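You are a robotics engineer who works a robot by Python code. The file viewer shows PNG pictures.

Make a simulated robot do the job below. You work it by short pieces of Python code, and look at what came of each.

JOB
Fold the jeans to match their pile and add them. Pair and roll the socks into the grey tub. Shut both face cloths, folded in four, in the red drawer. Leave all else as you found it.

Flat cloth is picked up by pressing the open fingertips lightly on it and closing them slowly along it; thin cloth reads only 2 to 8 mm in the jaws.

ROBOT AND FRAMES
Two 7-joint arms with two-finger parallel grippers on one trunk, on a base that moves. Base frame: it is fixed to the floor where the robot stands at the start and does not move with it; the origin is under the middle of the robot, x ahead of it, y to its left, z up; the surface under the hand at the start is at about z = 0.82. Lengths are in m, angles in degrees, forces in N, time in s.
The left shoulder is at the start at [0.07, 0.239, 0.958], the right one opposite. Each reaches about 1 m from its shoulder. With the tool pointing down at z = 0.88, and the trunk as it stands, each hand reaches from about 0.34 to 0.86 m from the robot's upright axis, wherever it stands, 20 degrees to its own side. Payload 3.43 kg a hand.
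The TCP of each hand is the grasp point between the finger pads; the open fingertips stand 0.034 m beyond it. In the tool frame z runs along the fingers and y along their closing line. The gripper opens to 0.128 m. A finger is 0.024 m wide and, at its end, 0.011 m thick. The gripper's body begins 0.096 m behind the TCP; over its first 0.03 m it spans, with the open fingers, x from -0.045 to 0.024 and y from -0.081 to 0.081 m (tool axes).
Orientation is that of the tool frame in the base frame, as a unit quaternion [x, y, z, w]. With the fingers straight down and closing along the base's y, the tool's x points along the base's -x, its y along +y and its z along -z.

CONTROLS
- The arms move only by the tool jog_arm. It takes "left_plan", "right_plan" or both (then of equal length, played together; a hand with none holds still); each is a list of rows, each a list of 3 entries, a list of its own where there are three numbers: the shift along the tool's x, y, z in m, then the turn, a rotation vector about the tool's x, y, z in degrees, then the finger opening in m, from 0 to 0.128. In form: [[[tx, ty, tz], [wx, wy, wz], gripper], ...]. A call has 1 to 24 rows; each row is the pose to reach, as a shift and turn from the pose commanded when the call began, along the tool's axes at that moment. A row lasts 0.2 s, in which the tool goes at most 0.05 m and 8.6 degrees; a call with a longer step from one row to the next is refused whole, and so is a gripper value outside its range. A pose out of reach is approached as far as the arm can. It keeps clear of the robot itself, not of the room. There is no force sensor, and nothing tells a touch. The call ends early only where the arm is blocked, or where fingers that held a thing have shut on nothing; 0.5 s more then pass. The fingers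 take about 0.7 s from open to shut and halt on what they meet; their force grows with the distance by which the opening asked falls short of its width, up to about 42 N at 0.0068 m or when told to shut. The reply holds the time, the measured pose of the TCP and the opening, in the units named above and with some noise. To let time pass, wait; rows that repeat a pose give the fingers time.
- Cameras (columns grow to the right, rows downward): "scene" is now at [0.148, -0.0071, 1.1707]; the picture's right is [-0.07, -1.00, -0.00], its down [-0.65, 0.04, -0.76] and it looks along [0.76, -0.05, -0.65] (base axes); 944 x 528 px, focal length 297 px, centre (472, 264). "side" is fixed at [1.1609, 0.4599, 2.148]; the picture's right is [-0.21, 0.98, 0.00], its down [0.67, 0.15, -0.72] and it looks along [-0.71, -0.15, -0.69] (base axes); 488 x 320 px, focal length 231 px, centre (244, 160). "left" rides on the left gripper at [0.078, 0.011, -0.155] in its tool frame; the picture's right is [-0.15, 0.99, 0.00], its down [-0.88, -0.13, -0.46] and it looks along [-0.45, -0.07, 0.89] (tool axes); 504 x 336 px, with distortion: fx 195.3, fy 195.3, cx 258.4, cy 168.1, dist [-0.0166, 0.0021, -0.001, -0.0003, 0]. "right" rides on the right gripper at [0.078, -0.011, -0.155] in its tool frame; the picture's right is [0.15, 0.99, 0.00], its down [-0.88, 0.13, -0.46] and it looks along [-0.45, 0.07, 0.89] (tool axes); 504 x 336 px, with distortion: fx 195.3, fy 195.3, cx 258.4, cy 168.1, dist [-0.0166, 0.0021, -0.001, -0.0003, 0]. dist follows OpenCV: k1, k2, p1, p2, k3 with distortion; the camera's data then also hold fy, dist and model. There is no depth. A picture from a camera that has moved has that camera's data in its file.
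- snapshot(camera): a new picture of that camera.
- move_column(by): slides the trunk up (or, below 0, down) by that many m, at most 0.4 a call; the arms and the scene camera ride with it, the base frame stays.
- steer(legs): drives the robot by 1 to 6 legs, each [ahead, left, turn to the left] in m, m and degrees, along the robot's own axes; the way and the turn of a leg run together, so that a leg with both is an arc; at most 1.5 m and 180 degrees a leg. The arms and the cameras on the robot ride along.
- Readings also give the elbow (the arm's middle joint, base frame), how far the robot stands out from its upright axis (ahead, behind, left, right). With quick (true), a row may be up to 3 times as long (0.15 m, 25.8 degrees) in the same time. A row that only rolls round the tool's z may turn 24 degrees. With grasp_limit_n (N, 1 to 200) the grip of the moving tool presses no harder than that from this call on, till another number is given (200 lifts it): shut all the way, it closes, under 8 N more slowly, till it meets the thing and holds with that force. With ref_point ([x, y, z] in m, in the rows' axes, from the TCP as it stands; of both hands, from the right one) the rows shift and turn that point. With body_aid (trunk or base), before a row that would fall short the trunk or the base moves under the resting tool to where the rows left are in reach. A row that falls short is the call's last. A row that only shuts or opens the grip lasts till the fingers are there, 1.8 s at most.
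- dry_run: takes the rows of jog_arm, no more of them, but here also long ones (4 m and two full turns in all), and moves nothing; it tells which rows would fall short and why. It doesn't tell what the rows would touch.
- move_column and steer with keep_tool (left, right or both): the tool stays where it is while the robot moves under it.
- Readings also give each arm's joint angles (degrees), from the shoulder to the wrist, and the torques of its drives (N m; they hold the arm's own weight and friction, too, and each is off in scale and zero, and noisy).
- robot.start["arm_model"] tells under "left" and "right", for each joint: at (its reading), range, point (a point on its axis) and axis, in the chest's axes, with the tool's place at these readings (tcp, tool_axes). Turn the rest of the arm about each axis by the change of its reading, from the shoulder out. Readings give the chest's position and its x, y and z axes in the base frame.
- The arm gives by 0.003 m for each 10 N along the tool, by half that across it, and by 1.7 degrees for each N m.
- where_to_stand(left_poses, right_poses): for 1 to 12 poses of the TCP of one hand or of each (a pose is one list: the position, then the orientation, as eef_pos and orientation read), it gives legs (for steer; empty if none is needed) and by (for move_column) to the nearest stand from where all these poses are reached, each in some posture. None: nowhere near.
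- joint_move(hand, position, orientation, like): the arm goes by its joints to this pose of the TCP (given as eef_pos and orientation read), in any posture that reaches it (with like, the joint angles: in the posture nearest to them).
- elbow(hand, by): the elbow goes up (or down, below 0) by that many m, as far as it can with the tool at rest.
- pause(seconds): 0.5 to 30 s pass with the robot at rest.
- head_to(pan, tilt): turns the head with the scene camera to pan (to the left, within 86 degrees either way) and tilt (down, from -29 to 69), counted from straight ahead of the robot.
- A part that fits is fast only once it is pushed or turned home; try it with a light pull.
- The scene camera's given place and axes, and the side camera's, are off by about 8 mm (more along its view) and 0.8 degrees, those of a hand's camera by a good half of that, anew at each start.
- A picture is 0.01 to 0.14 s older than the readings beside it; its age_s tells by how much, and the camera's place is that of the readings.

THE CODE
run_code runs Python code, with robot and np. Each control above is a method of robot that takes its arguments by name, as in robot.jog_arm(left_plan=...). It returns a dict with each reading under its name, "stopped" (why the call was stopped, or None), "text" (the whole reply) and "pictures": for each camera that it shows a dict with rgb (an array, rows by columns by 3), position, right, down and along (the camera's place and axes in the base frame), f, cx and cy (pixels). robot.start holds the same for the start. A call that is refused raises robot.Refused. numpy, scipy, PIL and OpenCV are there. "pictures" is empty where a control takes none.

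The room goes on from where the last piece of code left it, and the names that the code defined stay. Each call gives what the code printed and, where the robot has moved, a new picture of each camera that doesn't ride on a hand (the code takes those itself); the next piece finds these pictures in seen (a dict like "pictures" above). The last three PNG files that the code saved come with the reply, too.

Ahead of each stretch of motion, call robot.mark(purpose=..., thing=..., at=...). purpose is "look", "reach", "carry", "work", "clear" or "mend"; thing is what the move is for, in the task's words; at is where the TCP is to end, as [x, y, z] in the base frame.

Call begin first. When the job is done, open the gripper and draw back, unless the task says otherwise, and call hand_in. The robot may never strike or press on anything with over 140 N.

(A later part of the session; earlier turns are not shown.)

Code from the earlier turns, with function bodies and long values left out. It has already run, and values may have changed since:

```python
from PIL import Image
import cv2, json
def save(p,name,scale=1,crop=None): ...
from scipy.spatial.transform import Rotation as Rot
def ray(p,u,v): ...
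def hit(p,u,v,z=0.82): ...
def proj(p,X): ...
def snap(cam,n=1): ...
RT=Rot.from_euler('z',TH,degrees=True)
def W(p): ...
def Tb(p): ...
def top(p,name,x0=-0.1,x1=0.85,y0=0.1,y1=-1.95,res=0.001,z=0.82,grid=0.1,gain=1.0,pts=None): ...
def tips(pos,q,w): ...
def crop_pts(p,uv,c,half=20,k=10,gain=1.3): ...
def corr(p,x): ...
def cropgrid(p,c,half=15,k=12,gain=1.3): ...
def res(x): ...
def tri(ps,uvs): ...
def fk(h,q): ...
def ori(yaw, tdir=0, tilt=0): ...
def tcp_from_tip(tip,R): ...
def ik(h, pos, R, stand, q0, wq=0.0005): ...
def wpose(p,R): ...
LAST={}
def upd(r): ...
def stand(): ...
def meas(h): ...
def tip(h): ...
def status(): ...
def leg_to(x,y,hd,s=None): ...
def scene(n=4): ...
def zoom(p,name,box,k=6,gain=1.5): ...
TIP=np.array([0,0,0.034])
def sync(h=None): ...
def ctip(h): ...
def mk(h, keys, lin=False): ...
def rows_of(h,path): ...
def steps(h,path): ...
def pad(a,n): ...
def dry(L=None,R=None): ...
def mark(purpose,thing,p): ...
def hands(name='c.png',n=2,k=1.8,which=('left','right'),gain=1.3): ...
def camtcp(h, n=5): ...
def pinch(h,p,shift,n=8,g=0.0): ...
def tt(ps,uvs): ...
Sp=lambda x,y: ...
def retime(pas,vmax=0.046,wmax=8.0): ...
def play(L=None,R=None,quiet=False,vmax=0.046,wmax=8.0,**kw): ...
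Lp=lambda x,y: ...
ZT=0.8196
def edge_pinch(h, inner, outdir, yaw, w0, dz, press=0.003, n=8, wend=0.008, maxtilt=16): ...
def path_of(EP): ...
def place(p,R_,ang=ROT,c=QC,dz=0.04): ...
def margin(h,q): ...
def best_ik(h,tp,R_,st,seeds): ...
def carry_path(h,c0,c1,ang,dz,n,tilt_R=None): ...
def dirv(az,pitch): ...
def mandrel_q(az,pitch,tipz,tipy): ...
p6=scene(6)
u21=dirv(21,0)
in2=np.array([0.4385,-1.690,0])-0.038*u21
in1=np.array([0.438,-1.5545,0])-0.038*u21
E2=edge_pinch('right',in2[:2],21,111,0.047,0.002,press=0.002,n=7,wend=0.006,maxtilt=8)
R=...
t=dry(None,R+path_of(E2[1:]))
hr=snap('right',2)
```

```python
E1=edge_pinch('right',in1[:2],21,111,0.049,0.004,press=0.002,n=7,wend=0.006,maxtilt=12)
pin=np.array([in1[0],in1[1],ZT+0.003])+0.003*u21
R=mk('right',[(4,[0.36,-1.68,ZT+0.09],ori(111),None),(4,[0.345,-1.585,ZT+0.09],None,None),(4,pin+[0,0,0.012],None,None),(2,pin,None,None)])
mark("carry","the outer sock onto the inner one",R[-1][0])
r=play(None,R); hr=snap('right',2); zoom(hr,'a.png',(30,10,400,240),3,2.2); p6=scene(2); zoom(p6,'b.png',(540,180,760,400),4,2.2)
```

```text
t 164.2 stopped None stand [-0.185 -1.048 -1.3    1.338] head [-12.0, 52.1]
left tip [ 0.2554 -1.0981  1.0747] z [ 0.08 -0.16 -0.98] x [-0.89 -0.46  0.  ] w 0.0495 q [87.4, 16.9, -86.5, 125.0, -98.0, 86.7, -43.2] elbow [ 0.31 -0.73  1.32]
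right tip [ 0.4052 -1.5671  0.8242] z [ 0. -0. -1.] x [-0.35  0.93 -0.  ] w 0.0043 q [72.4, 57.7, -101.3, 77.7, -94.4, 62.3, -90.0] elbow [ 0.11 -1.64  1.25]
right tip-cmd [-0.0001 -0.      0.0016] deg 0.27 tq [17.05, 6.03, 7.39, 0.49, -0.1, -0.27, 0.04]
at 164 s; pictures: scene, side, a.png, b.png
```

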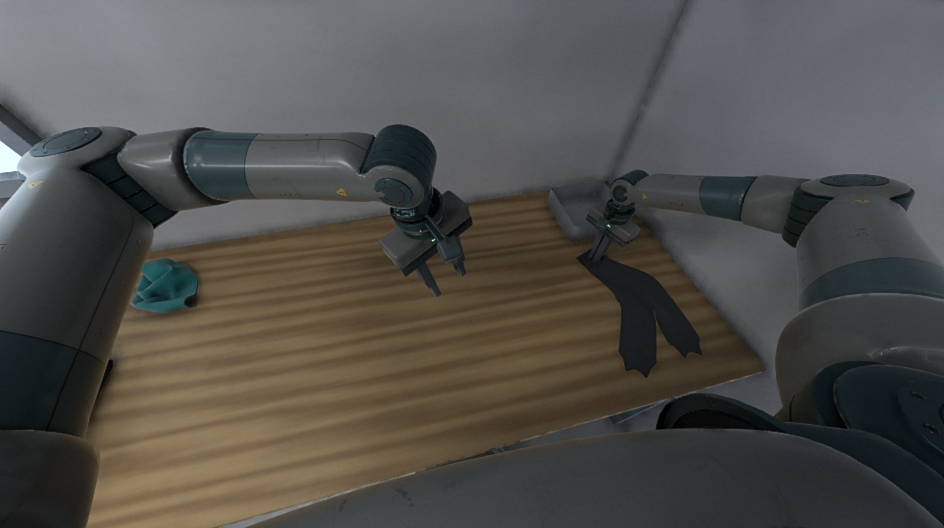

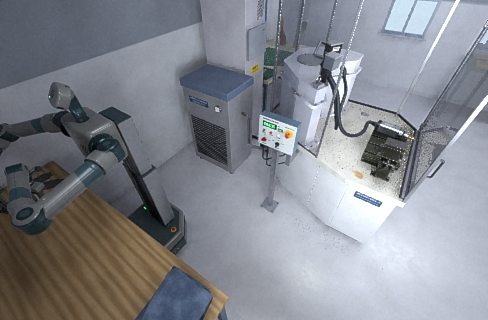

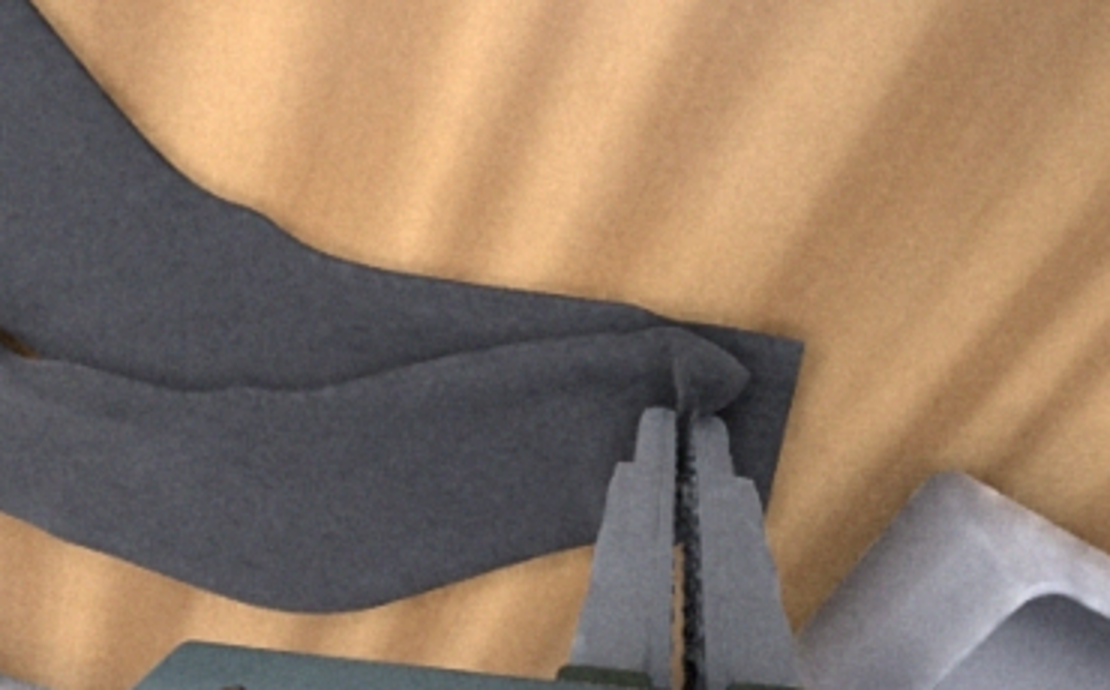

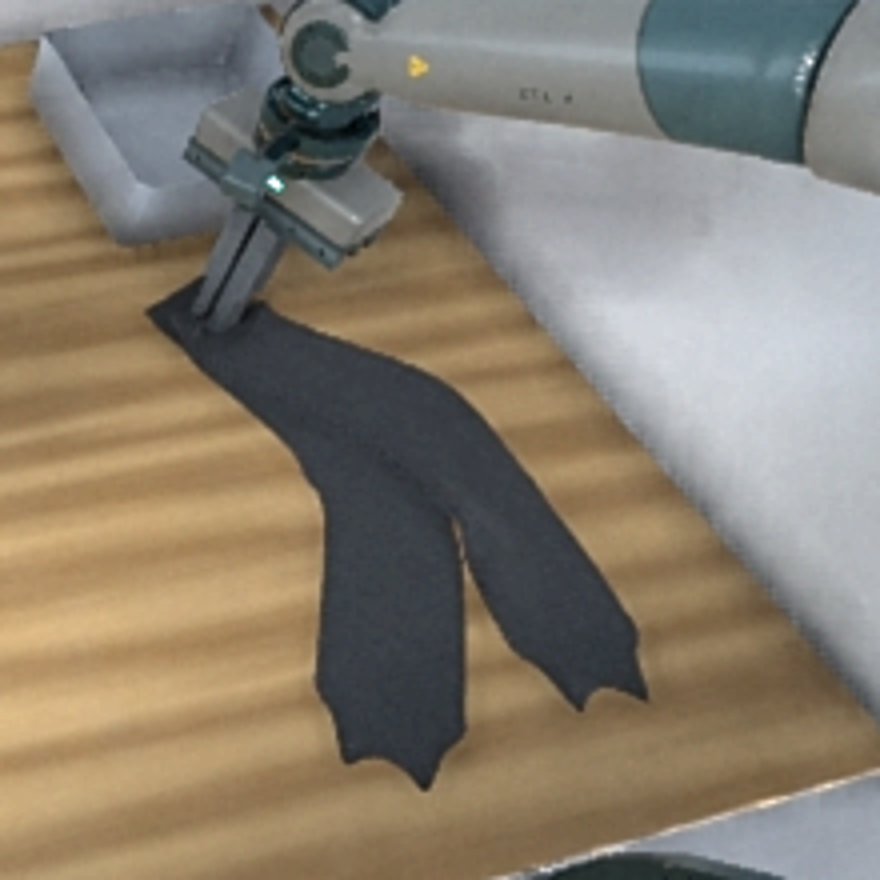

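```python
op=[]
for w in(0.015,0.03,0.049):
    op.append((np.array([in1[0],in1[1],ZT+0.0035+w/2*np.sin(np.radians(2))])+w/2*u21,ori(111,21,2),w))
mark("work","pinch both socks' cuffs",path_of(E1)[-1][0])
r=play(None,path_of(op+[E1[0]]+E1[1:]+[E1[-1]]))
hr=snap('right',2); zoom(hr,'a.png',(30,10,400,240),3,2.2)
```

```text
t 167.1 stopped None stand [-0.185 -1.048 -1.3    1.338] head [-12.0, 52.1]
left tip [ 0.2554 -1.0983  1.0746] z [ 0.08 -0.16 -0.98] x [-0.89 -0.46  0.  ] w 0.0495 q [87.4, 16.8, -86.5, 125.0, -98.0, 86.8, -43.1] elbow [ 0.31 -0.73  1.32]
right tip [ 0.406  -1.5662  0.8225] z [-0.19 -0.07 -0.98] x [-0.36  0.93  0.  ] w 0.007 q [73.5, 49.5, -102.7, 66.5, -91.1, 74.1, -93.6] elbow [ 0.16 -1.6   1.25]
right tip-cmd [0.0008 0.0008 0.0015] deg 0.27 tq [18.85, 6.14, 5.71, 0.06, -0.19, 0.33, 0.01]
at 167 s; pictures: scene, side, a.png
```

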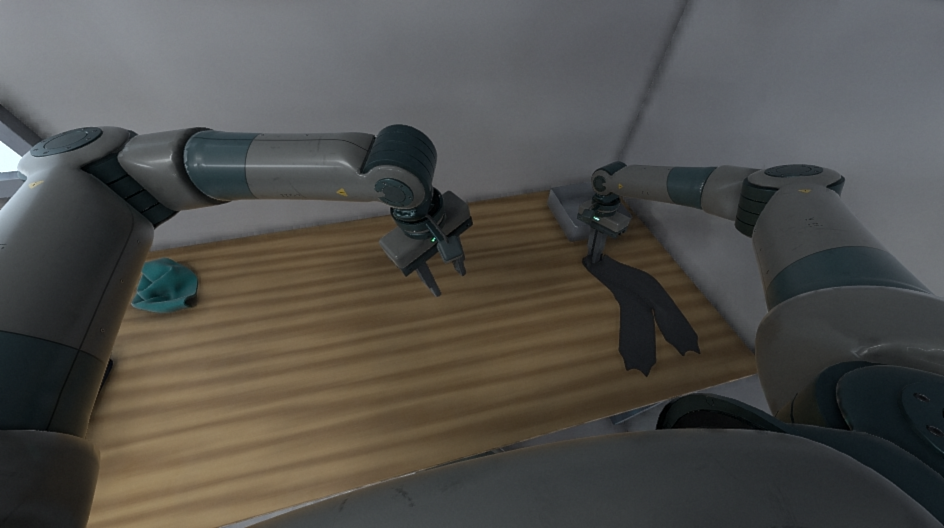

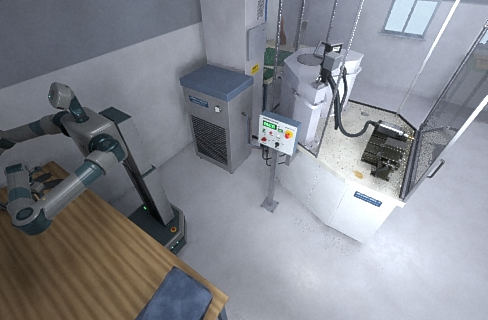

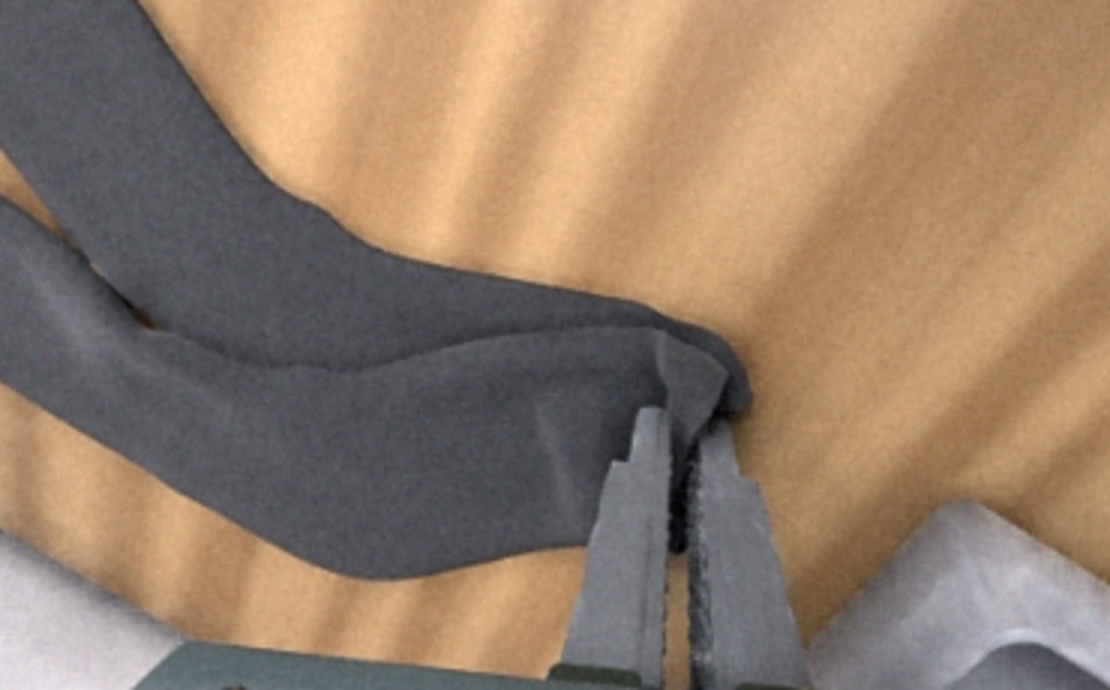

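```python
R=mk('right',[(3,[0.385,-1.572,ZT+0.06],ori(111,201,6),None),(9,[0.33,-1.55,1.18],ori(110,19,15),None),(7,[0.42,-1.38,1.39],ori(109,19,45),None)])
L=mk('left',[(19,None,None,0.08)])
R2=R+mk('right',[(1,[0.42,-1.13,1.42],ori(109,19,50),None)])
t=dry(L,R2)
st=stand(); q=np.array(LAST['right_joint angles'])
for p,R_,g in R2[::3]+[R2[-1]]:
    q,e,ea,el=ik('right',p,R_,st,q); print(q.round(0),round(e,4),el.round(2))
if 'every row' in t:
    mark("carry","the pair of socks to the left hand",R[-1][0])
    r=play(L,R); p6=scene(2); zoom(p6,'b.png',(450,0,800,400),2.5,2.0); hp=hands(n=1,gain=1.6)
```

```text
left max step [0. 0.] rows 20
right max step [0.251 5.   ] rows 20
every row is in reach
[  74.   52. -102.   69.  -91.   74.  -93.] 0.0 [ 0.14 -1.61  1.25]
[  79.   62. -100.   85.  -93.   74.  -88.] 0.0 [ 0.09 -1.66  1.29]
[ 86.  72. -96. 100. -93.  78. -84.] 0.0 [ 0.03 -1.69  1.33]
[ 95.  79. -90. 109. -89.  84. -82.] 0.0 [-0.02 -1.7   1.35]
[102.  82. -83. 113. -85.  88. -79.] 0.0 [-0.04 -1.71  1.36]
[108.  78. -78. 116. -84.  84. -70.] 0.0 [-0.02 -1.7   1.38]
[111.  66. -75. 117. -90.  79. -56.] 0.0 [ 0.05 -1.67  1.42]
[ 116.   36.  -77.  121. -103.   83.  -22.] 0.0 [ 0.19 -1.52  1.5 ]
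t 171.6 stopped None stand [-0.185 -1.048 -1.3    1.339] head [-12.0, 52.1]
left tip [ 0.2563 -1.0983  1.0746] z [ 0.07 -0.16 -0.98] x [-0.89 -0.46  0.01] w 0.0788 q [87.2, 17.0, -86.5, 124.7, -97.9, 86.6, -43.6] elbow [ 0.31 -0.73  1.32]
right tip [ 0.4201 -1.3796  1.3908] z [ 0.67  0.23 -0.71] x [-0.32  0.95 -0.  ] w 0.0062 q [112.9, 66.5, -75.5, 117.8, -90.2, 79.2, -55.3] elbow [ 0.05 -1.67  1.42]
left tip-cmd [ 0.0005 -0.      0.0002] deg 0.34 tq [22.1, 0.19, 10.46, -0.48, -0.17, -0.18, 0.05]
right tip-cmd [0.0001 0.0004 0.0008] deg 0.27 tq [13.71, -7.89, 8.17, -2.24, -0.56, -0.68, 0.03]
at 173 s; pictures: scene, side, b.png, c.png
```

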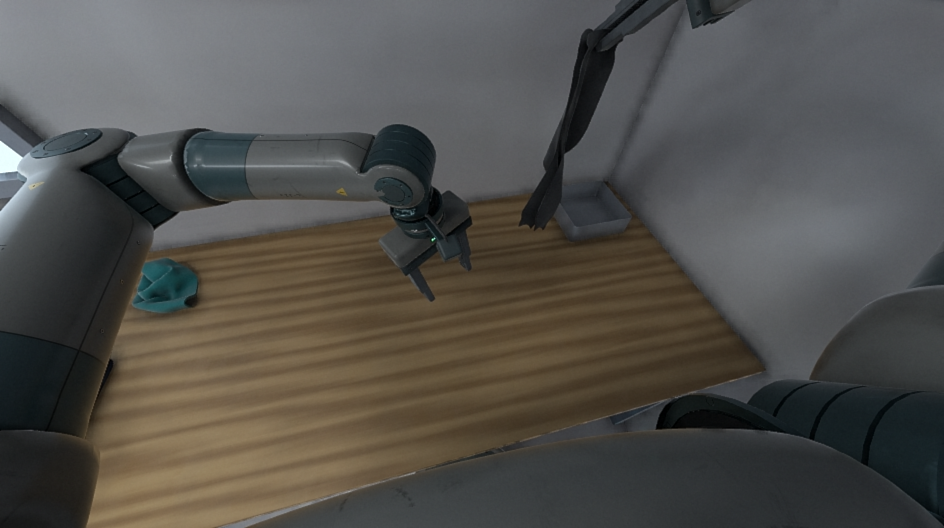

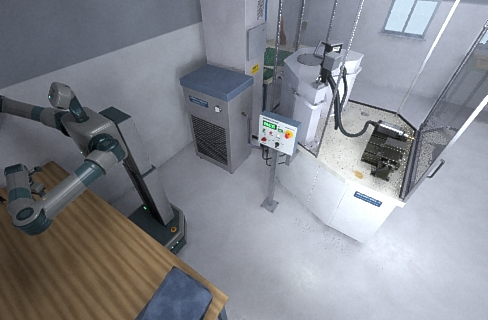

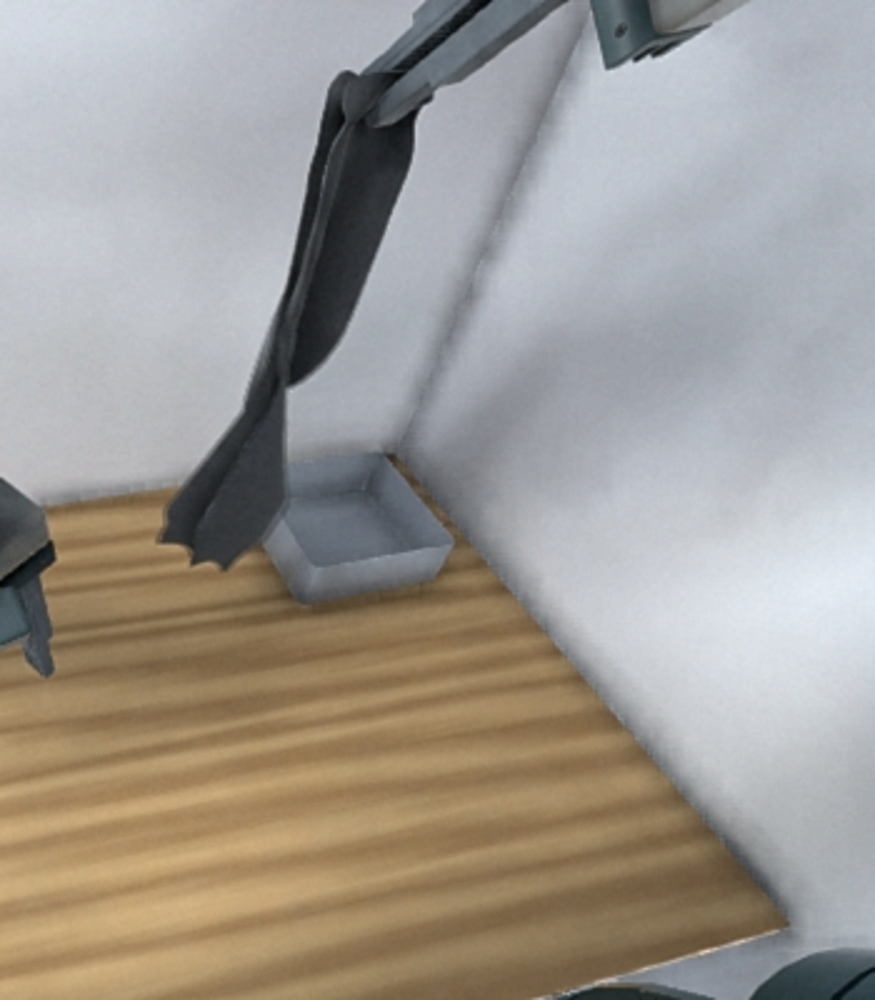

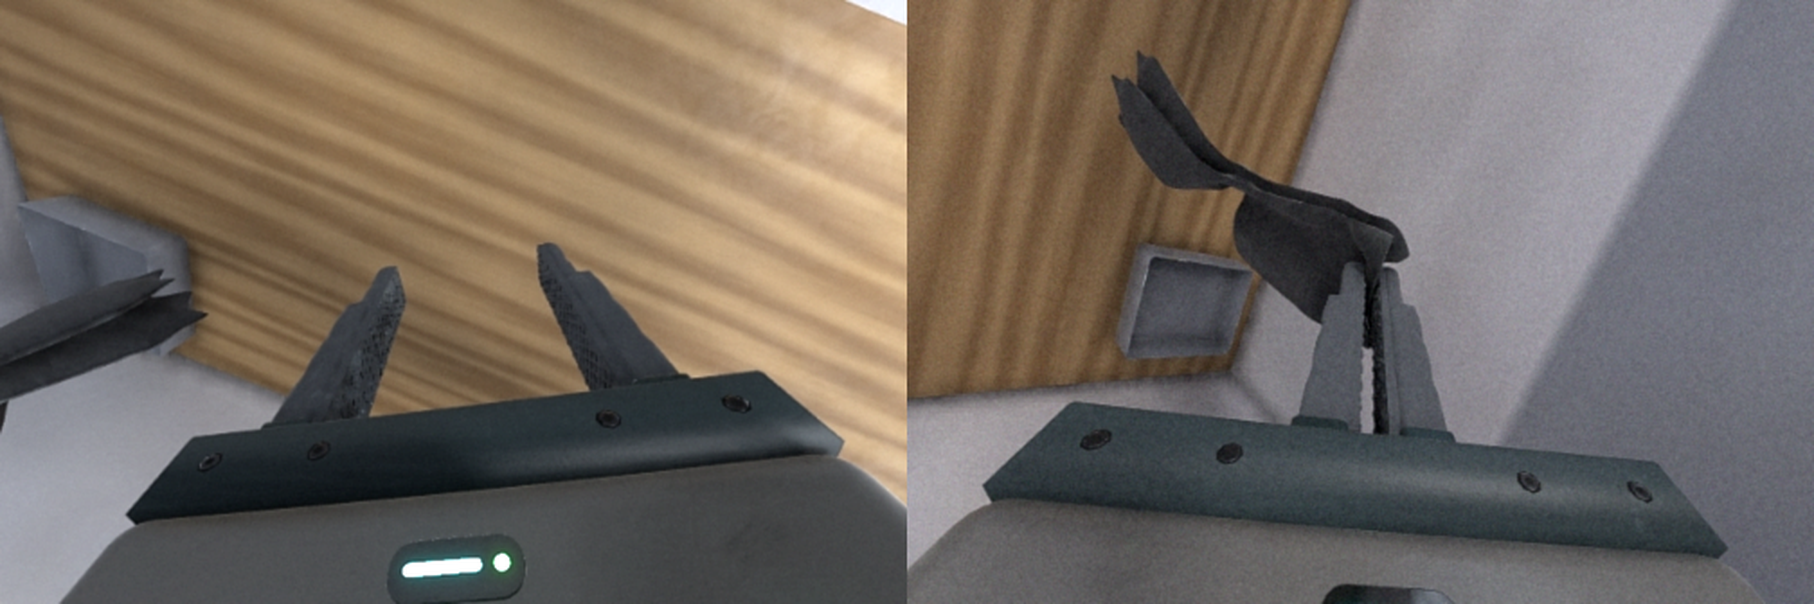

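```python
p6=scene(3); hr=snap('right',3); hl=snap('left',3)
def zoomg(p,box,k,gain=2.0,step=10):
    a=zoom(p,None,box,k,gain).copy()
    for u in range((box[0]//step+1)*step,box[2],step):
        cv2.line(a,(int((u-box[0])*k),0),(int((u-box[0])*k),8),(255,0,0),1); cv2.putText(a,str(u),(int((u-box[0])*k)-12,22),0,0.4,(255,0,0),1)
    for v in range((box[1]//step+1)*step,box[3],step):
        cv2.line(a,(0,int((v-box[1])*k)),(8,int((v-box[1])*k)),(255,0,0),1); cv2.putText(a,str(v),(10,int((v-box[1])*k)+4),0,0.4,(255,0,0),1)
    return a
Image.fromarray(np.hstack([zoomg(p6,(505,165,575,235),9,2.6),zoomg(hr,(100,15,170,85),9,2.4),zoomg(hl,(55,135,125,205),9,1.8)])).save('a.png')
```

```text
at 176 s; pictures: a.png
```

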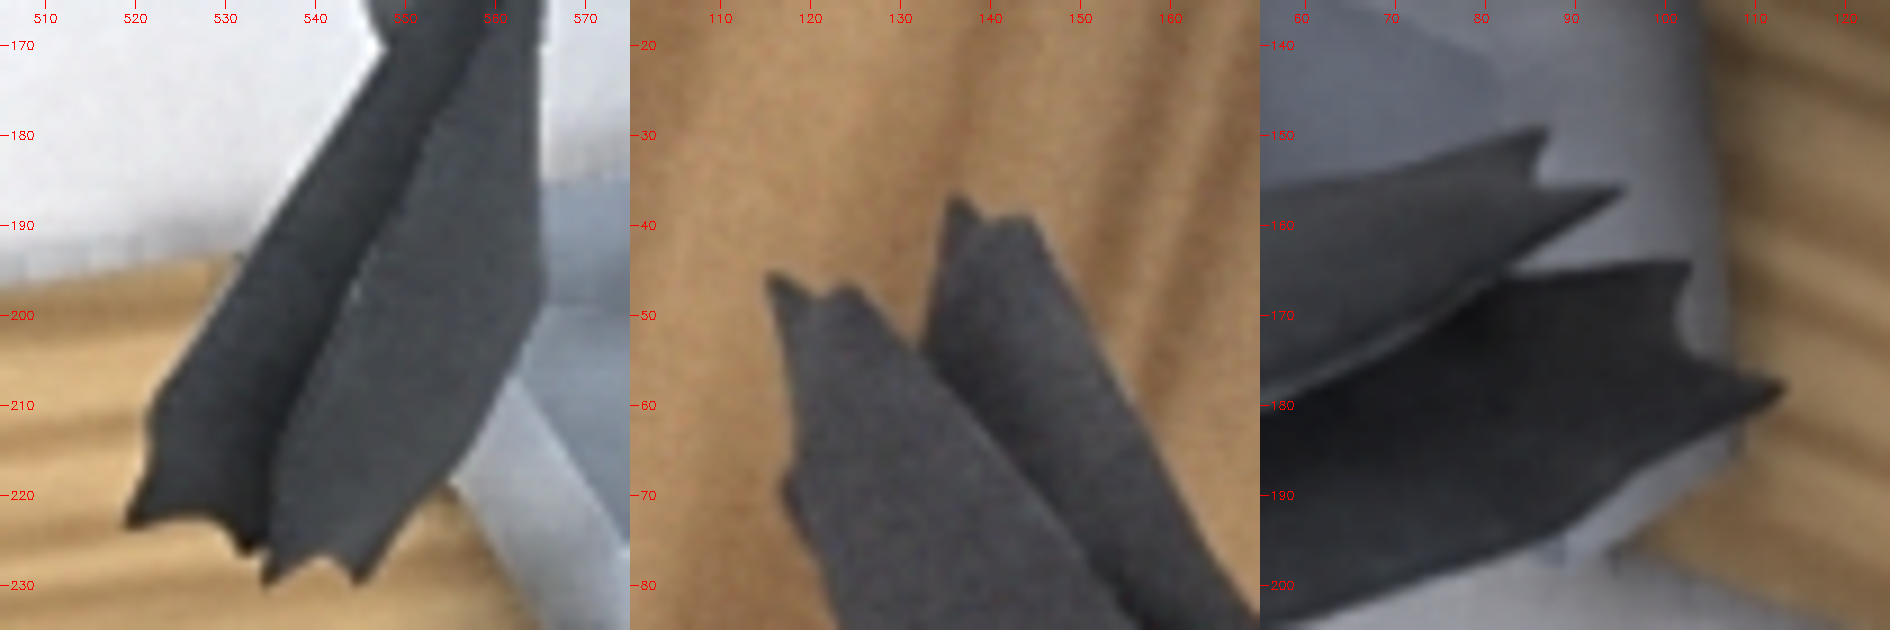

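```python
import itertools
Sx={'a1':(519,223.5),'a2':(532.5,226.5),'b1':(534.5,230),'b2':(545,230)}
Rx={'r1':(144,39),'r2':(136,36.5),'r3':(124.5,46.5),'r4':(115,45),'r5':(116.5,68)}
Lx={'l1':(87,149),'l2':(95.5,156),'l3':(103,164),'l4':(113.5,178)}
for s in Sx:
    o=[]
    for a in Rx:
        for b in Lx:
            X,e=tri([p6,hr,hl],[Sx[s],Rx[a],Lx[b]]); o.append((sum(e),a,b,Tb(X).round(3)))
    o.sort(key=lambda x:x[0]); print(s,o[:3])
print(tip('right'))
# heel and instep
print(Tb(tri([p6,hr],[(565.5,152),((1237-907)/1.8,235/1.8)])[0]))
```

```text
a1 [(0.006, 'r1', 'l4', array([ 0.396, -1.288,  1.05 ])), (0.009899999999999999, 'r2', 'l4', array([ 0.388, -1.287,  1.055])), (0.0237, 'r2', 'l3', array([ 0.378, -1.29 ,  1.061]))]
a2 [(0.0087, 'r3', 'l2', array([ 0.37 , -1.315,  1.053])), (0.0156, 'r3', 'l3', array([ 0.376, -1.313,  1.048])), (0.0193, 'r4', 'l2', array([ 0.363, -1.314,  1.056]))]
b1 [(0.0069, 'r3', 'l2', array([ 0.369, -1.316,  1.049])), (0.0101, 'r4', 'l1', array([ 0.356, -1.317,  1.058])), (0.0116, 'r4', 'l2', array([ 0.362, -1.316,  1.052]))]
b2 [(0.0107, 'r5', 'l1', array([ 0.376, -1.352,  1.03 ])), (0.0213, 'r4', 'l1', array([ 0.354, -1.325,  1.06 ])), (0.0272, 'r5', 'l2', array([ 0.382, -1.351,  1.024]))]
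[ 0.4201 -1.3796  1.3908]
[ 0.4634 -1.4118  1.1714]
at 176 s; pictures: none, as the robot has not moved
```

```python
def chest():
    return np.array(LAST['chest position']),Rot.from_matrix(np.array(LAST['chest axes']).T)
def fkw(h,q):
    c,Rc=chest(); p,R_,pts=fk(h,q); return Rc.apply(p)+c,Rc*R_,Rc.apply(pts)+c
p,R_,_=fkw('left',LAST['left_joint angles']); print(p,LAST['left_eef_pos'],np.degrees((R_*Rot.from_quat(LAST['left_orientation']).inv()).magnitude()))
q4,cst=mandrel_q(-69,-18,-0.315,-0.14); print(q4,cst)
best=min(np.arange(-328,-200,1.),key=lambda s:abs(fkw('left',list(q4)+[s+165,0,-165])[1].apply([0,1,0])[2])); print(best)
qM=np.array(list(q4)+[best+165,0,-165])
q0=np.array(LAST['left_joint angles'])
for s in np.linspace(0,1,6):
    p,R_,pts=fkw('left',q0+(qM-q0)*s); print(Tb(p+R_.apply(TIP)).round(3),(RT.inv()*R_).apply([0,0,1]).round(2),Tb(pts[3]).round(2))
```

```text
[ 0.6559 -0.8124  1.1102] [0.6586, -0.8146, 1.1081] 0.329244138886527
[  73.4672   23.946  -101.643    88.9663] 1.4341909183715927e-26
-285.0
[ 0.253 -1.097  1.077] [ 0.08 -0.16 -0.98] [ 0.31 -0.73  1.32]
[ 0.29  -1.158  1.056] [ 0.05 -0.39 -0.92] [ 0.31 -0.72  1.3 ]
[ 0.342 -1.202  1.043] [ 0.08 -0.59 -0.8 ] [ 0.3  -0.71  1.28]
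[ 0.4   -1.224  1.034] [ 0.16 -0.74 -0.66] [ 0.29 -0.7   1.26]
[ 0.456 -1.224  1.027] [ 0.25 -0.84 -0.49] [ 0.29 -0.69  1.24]
[ 0.5   -1.205  1.021] [ 0.32 -0.89 -0.31] [ 0.28 -0.68  1.22]
at 176 s; pictures: none, as the robot has not moved
```

```python
q4,cst=mandrel_q(-74,-18,-0.315,-0.14)
best=min(np.arange(-328,-200,1.),key=lambda s:abs(fkw('left',list(q4)+[s+165,0,-165])[1].apply([0,1,0])[2]))
qM=np.array(list(q4)+[best+165,0,-165]); p,R_,_=fkw('left',qM); print(qM,Tb(p+R_.apply(TIP)))
robot.mark(purpose="reach",thing="the socks' toes",at=[float(x) for x in p])
r=upd(robot.joint_move(hand='left',position=[float(x) for x in p],orientation=[float(x) for x in R_.as_quat()],like=[float(x) for x in qM])); sync('left'); status()
p6=scene(2); zoom(p6,'b.png',(330,0,700,330),3,2.0); hp=hands(n=1,gain=1.6)
# can rows roll on past joint 7's end?
print(robot.dry_run(left_plan=[[[0,0,0],[0,0,float(a)],0.08] for a in np.arange(-20,-181,-20)])['text'])
print(robot.dry_run(left_plan=[[[0,0,0],[0,0,float(a)],0.08] for a in np.arange(20,181,20)])['text'])
```

```text
[  73.4528   26.5306 -103.0036   96.051  -123.        0.     -165.    ] [ 0.4465 -1.2036  1.0213]
t 179.1 stopped None stand [-0.185 -1.048 -1.3    1.338] head [-12.0, 52.1]
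left tip [ 0.4466 -1.2042  1.021 ] z [ 0.24 -0.92 -0.31] x [-0.07  0.3  -0.95] w 0.0788 q [73.2, 26.8, -102.3, 96.9, -129.1, 0.9, -159.2] elbow [ 0.27 -0.65  1.22]
right tip [ 0.4197 -1.3801  1.3904] z [ 0.67  0.23 -0.71] x [-0.32  0.95 -0.  ] w 0.0062 q [114.3, 66.8, -77.4, 117.9, -89.8, 78.2, -55.3] elbow [ 0.05 -1.67  1.43]
every row is in reach
left hand would fall short: row 3, 4, 5, 6, 7, 8, 9 (row 3: joint 5, 7 at its end (1 is at the shoulder); short by 0.002 m and 11.0 degrees; another posture of the arm reaches the last pose; with body_aid the robot looks for a place from which the rows are in reach)
at 179 s; pictures: scene, side, b.png, c.png
```

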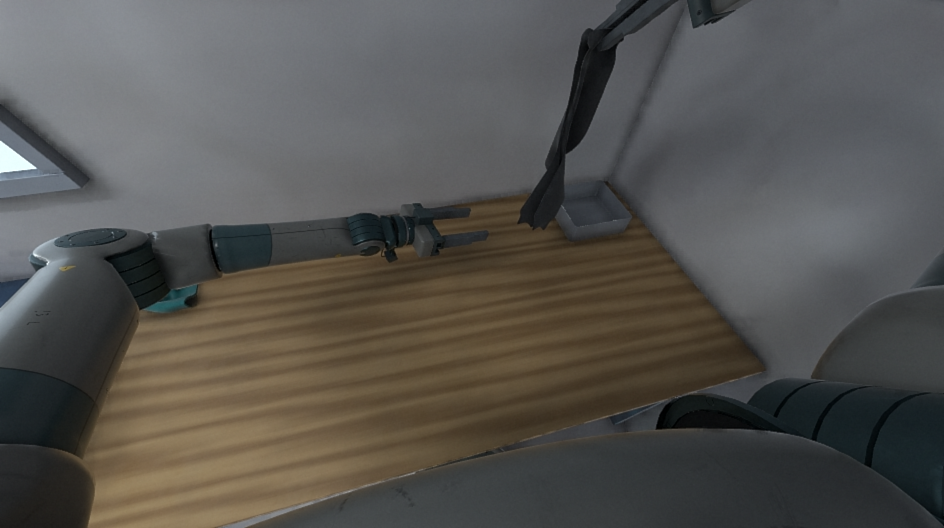

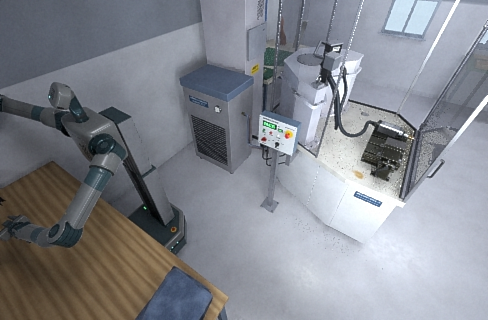

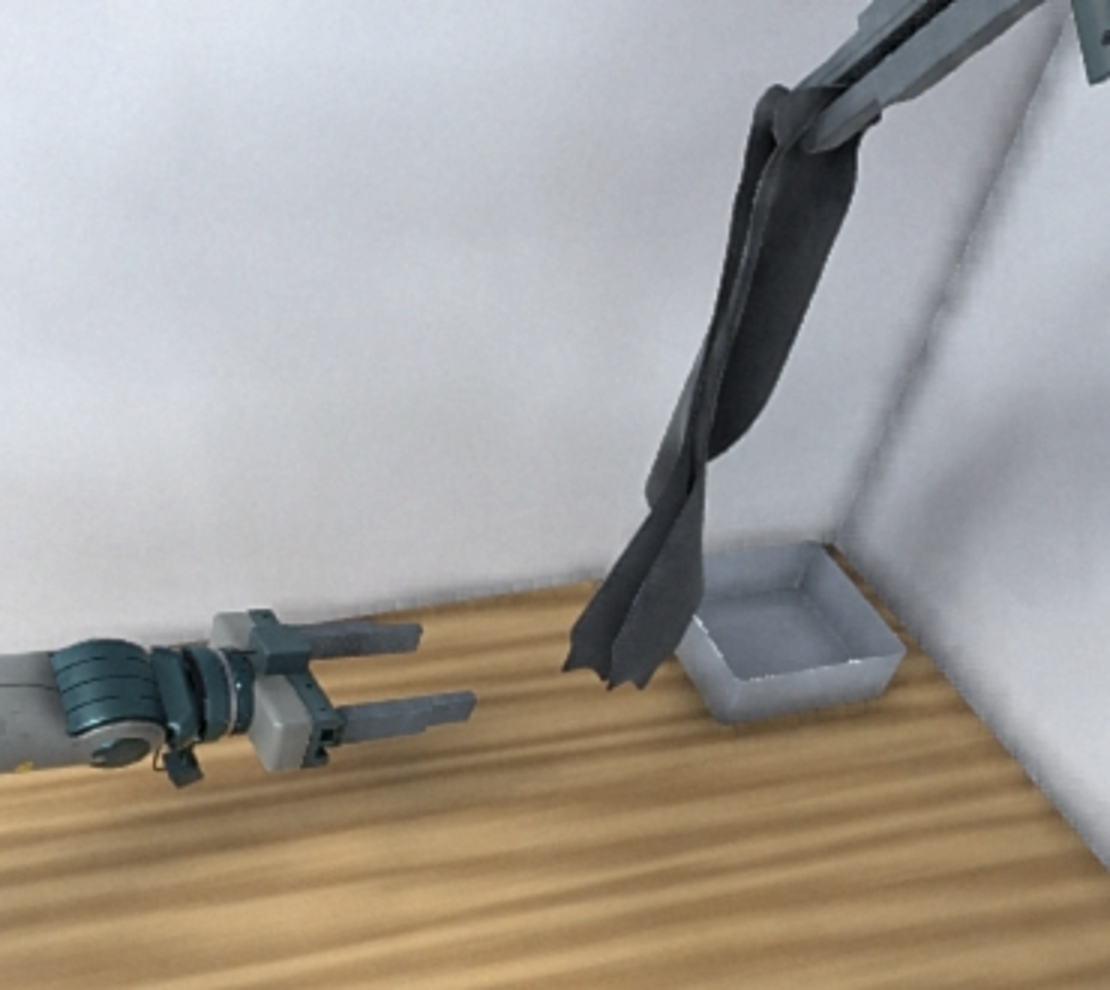

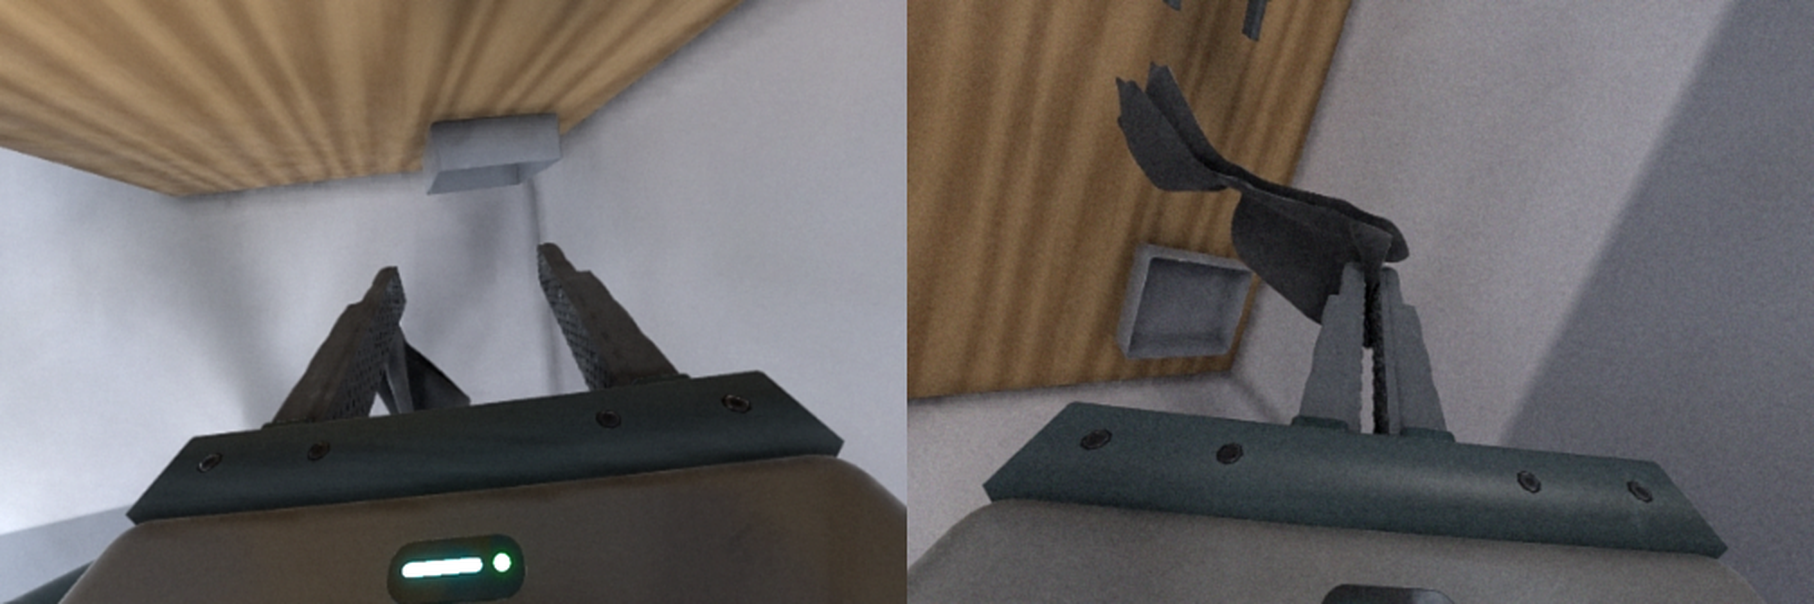

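```python
print(robot.dry_run(left_plan=[[[0,0,0],[0,0,float((a+180)%360-180)],0.08] for a in np.arange(-25,-601,-25)])['text'])
sync('right'); pR=ctip('right')
R=mk('right',[(5,pR+[0.062,0.07,-0.018],None,None),(6,pR+[0.044,0.175,-0.023],None,None),(3,pR+[0.042,0.192,-0.023],None,None)])
t=dry(None,R)
if 'every row' in t:
    mark("carry","the socks' toes into the left hand",R[-1][0])
    r=play(None,R); p6=scene(2); hr=snap('right',2); hl=snap('left',2)
    Image.fromarray(np.hstack([zoomg(p6,(400,130,540,270),4.5,2.4,20),zoomg(hr,(60,0,200,140),4.5,2.2,20),zoomg(hl,(180,100,320,240),4.5,1.6,20)])).save('a.png')
```

```text
left hand would fall short: row 8, 9, 10, 11, 12, 13, 22, 23, 24 (row 8: joint 5, 7 at its end (1 is at the shoulder); short by 0.001 m and 111.0 degrees; another posture of the arm reaches the last pose; with body_aid the robot looks for a place from which the rows are in reach)
right max step [0.023 0.   ] rows 14
every row is in reach
t 182.9 stopped None stand [-0.185 -1.048 -1.3    1.339] head [-12.0, 52.1]
left tip [ 0.4469 -1.2034  1.021 ] z [ 0.24 -0.92 -0.31] x [-0.08  0.3  -0.95] w 0.0788 q [73.0, 26.9, -102.0, 96.9, -129.2, 1.1, -159.3] elbow [ 0.27 -0.65  1.22]
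right tip [ 0.4625 -1.1888  1.3671] z [ 0.67  0.23 -0.71] x [-0.32  0.95 -0.  ] w 0.0062 q [112.5, 42.6, -81.3, 118.1, -102.3, 78.7, -31.0] elbow [ 0.18 -1.56  1.47]
right tip-cmd [ 0.0008 -0.0007 -0.0003] deg 0.0 tq [18.58, -3.54, 8.64, -3.58, -0.68, -0.55, -0.04]
at 184 s; pictures: scene, side, a.png
```

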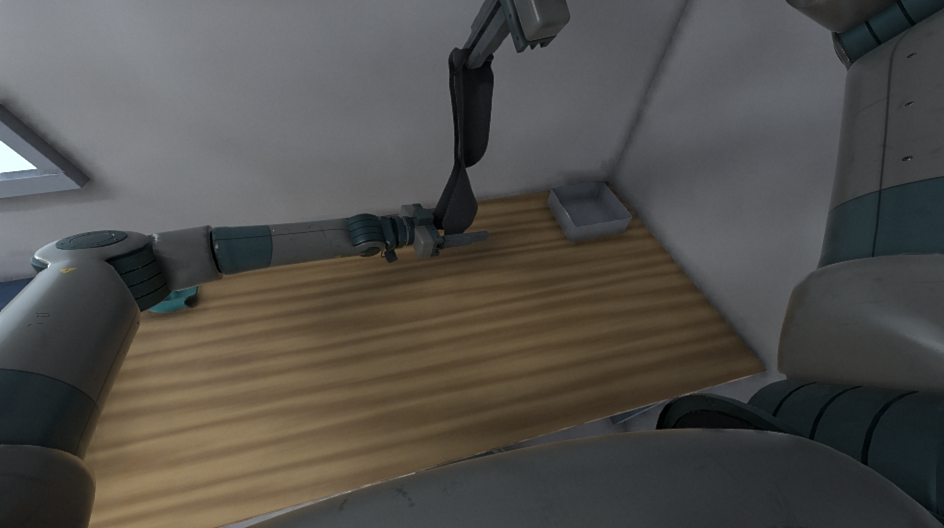

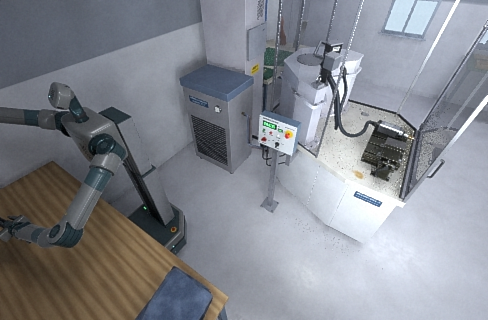

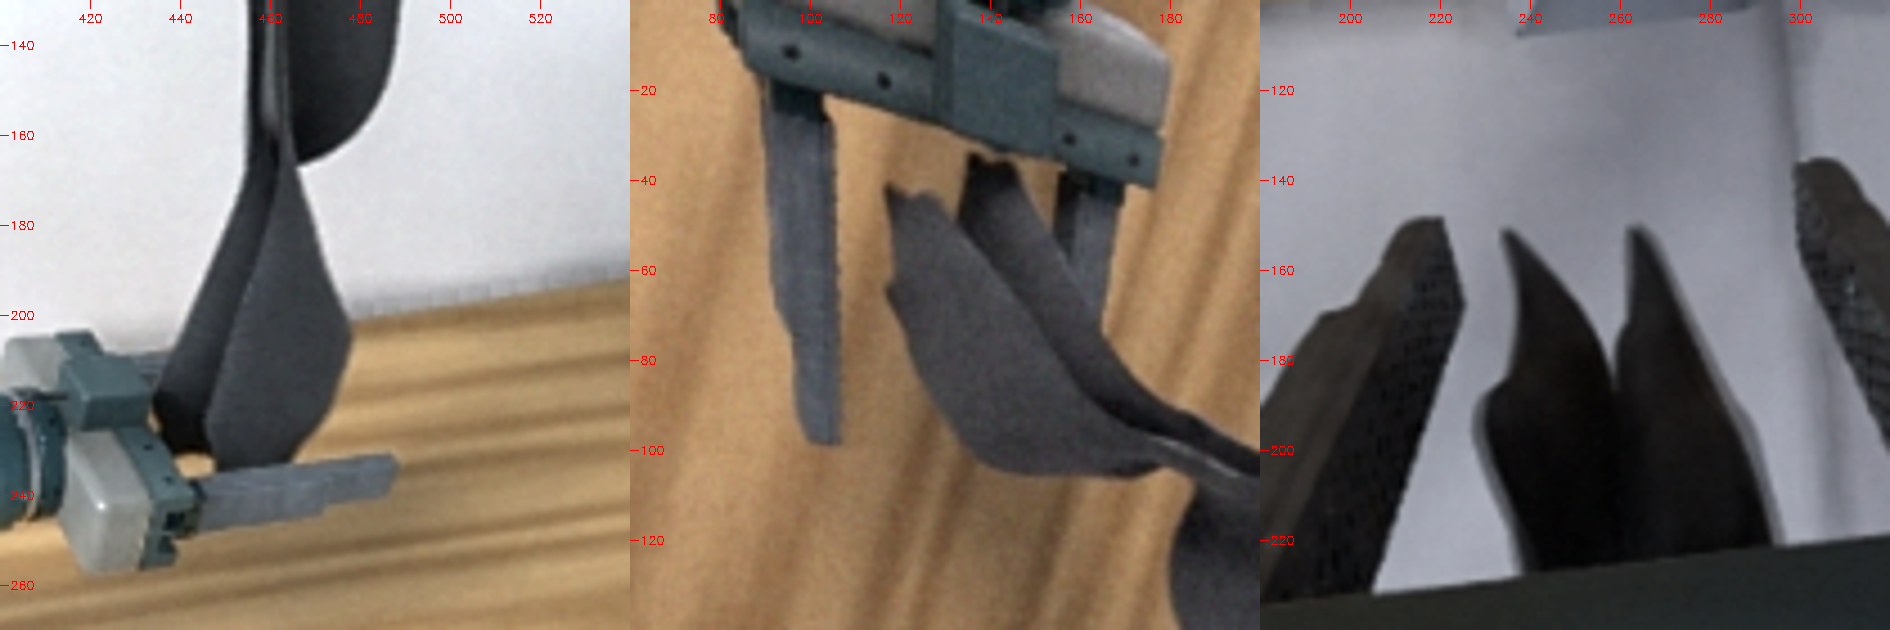

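```python
def tool(h,X): p,R_=meas(h); return R_.inv().apply(Tb(X)-p)
for nm,a,b in(('Bmid',(234,151),(116.5,41)),('Amid',(263,150),(136,34)),('Bout',(229,188),(117,64)),('Bin',(229,188),(127,43)),('Ain',(261,172),(144,36))):
    X,e=tri([hl,hr],[a,b]); print(nm,tool('left',X),e)
# outline of the near sock on the mid plane of the jaws
p,R_=meas('left'); n=RT.apply(R_.apply([0,1,0])); P0=W(p)
for off in(-0.012,):
  for uv in[(446,222),(448,233),(466,232),(473,222),(478,205),(470,182),(457,190),(452,205)]:
    o,d=ray(p6,*uv); t=((P0+n*off-o)@n)/(d@n); print(uv,tool('left',o+t*d))
print(R_.apply([0,1,0]))
```

```text
Bmid [ 0.0388 -0.0142 -0.0502] [0.0051, 0.0051]
Amid [ 0.0432  0.0103 -0.0702] [0.0021, 0.0021]
Bout [-0.0019 -0.0261 -0.0253] [0.0019, 0.0019]
Bin [ 0.0175 -0.012  -0.0588] [0.0033, 0.0033]
Ain [ 0.0313  0.0137 -0.0734] [0.0082, 0.0082]
(446, 222) [-0.0239 -0.012  -0.0665]
(448, 233) [ 0.0098 -0.012  -0.0525]
(466, 232) [ 0.0135 -0.012  -0.002 ]
(473, 222) [-0.0159 -0.012   0.0081]
(478, 205) [-0.0647 -0.012   0.0048]
(470, 182) [-0.1242 -0.012  -0.0367]
(457, 190) [-0.106  -0.012  -0.0623]
(452, 205) [-0.0691 -0.012  -0.0638]
[0.9677 0.2521 0.0027]
at 184 s; pictures: none, as the robot has not moved
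```

```python
print(robot.dry_run(left_plan=[[[0,0,0],[0,0,float(a)],0.08] for a in np.arange(-25,-601,-25)])['text'])
pL_,RL_=meas('left'); sync('left'); AX=RL_.apply([0,0,1]); pR=ctip('right')
R=mk('right',[(4,pR+0.028*AX+RL_.apply([-0.006,0,0]),None,None),(6,None,None,None)])
L=mk('left',[(4,None,None,0.06),(5,None,None,0.0),(1,None,None,None)])
mark("work","clamp the socks' toes",pL_)
r=play(L,R); p6=scene(2); hr=snap('right',2); hl=snap('left',2)
Image.fromarray(np.hstack([zoomg(p6,(400,130,540,270),4.5,2.4,20),zoomg(hr,(60,0,200,140),4.5,2.2,20),zoomg(hl,(180,100,320,240),4.5,1.6,20)])).save('a.png')
```

```text
Traceback (most recent call last):
  File "code69", line 2, in <module>
    print(robot.dry_run(left_plan=[[[0,0,0],[0,0,float(a)],0.08] for a in np.arange(-25,-601,-25)])['text'])
          ~~~~~~~~~~~~~^^^^^^^^^^^^^^^^^^^^^^^^^^^^^^^^^^^^^^^^^^^^^^^^^^^^^^^^^^^^^^^^^^^^^^^^^^^^
Refused: -425.0 is not a number from -400 to 400
at 184 s; pictures: none, as the robot has not moved
```

```python
print(robot.dry_run(left_plan=[[[0,0,0],[0,0,float(a)],0.08] for a in np.arange(-20,-401,-20)])['text'])
pL_,RL_=meas('left'); sync('left'); AX=RL_.apply([0,0,1]); pR=ctip('right')
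R=mk('right',[(4,pR+0.028*AX+RL_.apply([-0.006,0,0]),None,None),(6,None,None,None)])
L=mk('left',[(4,None,None,0.06),(5,None,None,0.0),(1,None,None,None)])
mark("work","clamp the socks' toes",pL_)
r=play(L,R); p6=scene(2); hr=snap('right',2); hl=snap('left',2)
Image.fromarray(np.hstack([zoomg(p6,(400,130,540,270),4.5,2.4,20),zoomg(hr,(60,0,200,140),4.5,2.2,20),zoomg(hl,(180,100,320,240),4.5,1.6,20)])).save('a.png')
```

```text
every row is in reach
t 188.2 stopped None stand [-0.185 -1.048 -1.3    1.339] head [-12.0, 52.1]
left tip [ 0.447  -1.2042  1.0206] z [ 0.24 -0.92 -0.31] x [-0.07  0.31 -0.95] w 0.0035 q [73.1, 26.8, -102.2, 96.8, -129.2, 1.1, -159.3] elbow [ 0.27 -0.65  1.22]
right tip [ 0.4691 -1.216   1.3641] z [ 0.67  0.23 -0.71] x [-0.32  0.95 -0.  ] w 0.0062 q [111.5, 45.8, -80.9, 117.5, -101.9, 77.7, -34.8] elbow [ 0.17 -1.58  1.46]
left tip-cmd [ 0.0001 -0.0008 -0.0003] deg 0.24 tq [24.33, 0.72, 11.5, 1.86, -0.1, -1.08, 0.09]
right tip-cmd [ 0.0003 -0.0003 -0.0002] deg 0.0 tq [18.97, -4.03, 8.46, -2.97, -0.65, -0.51, 0.0]
at 188 s; pictures: scene, side, a.png
```

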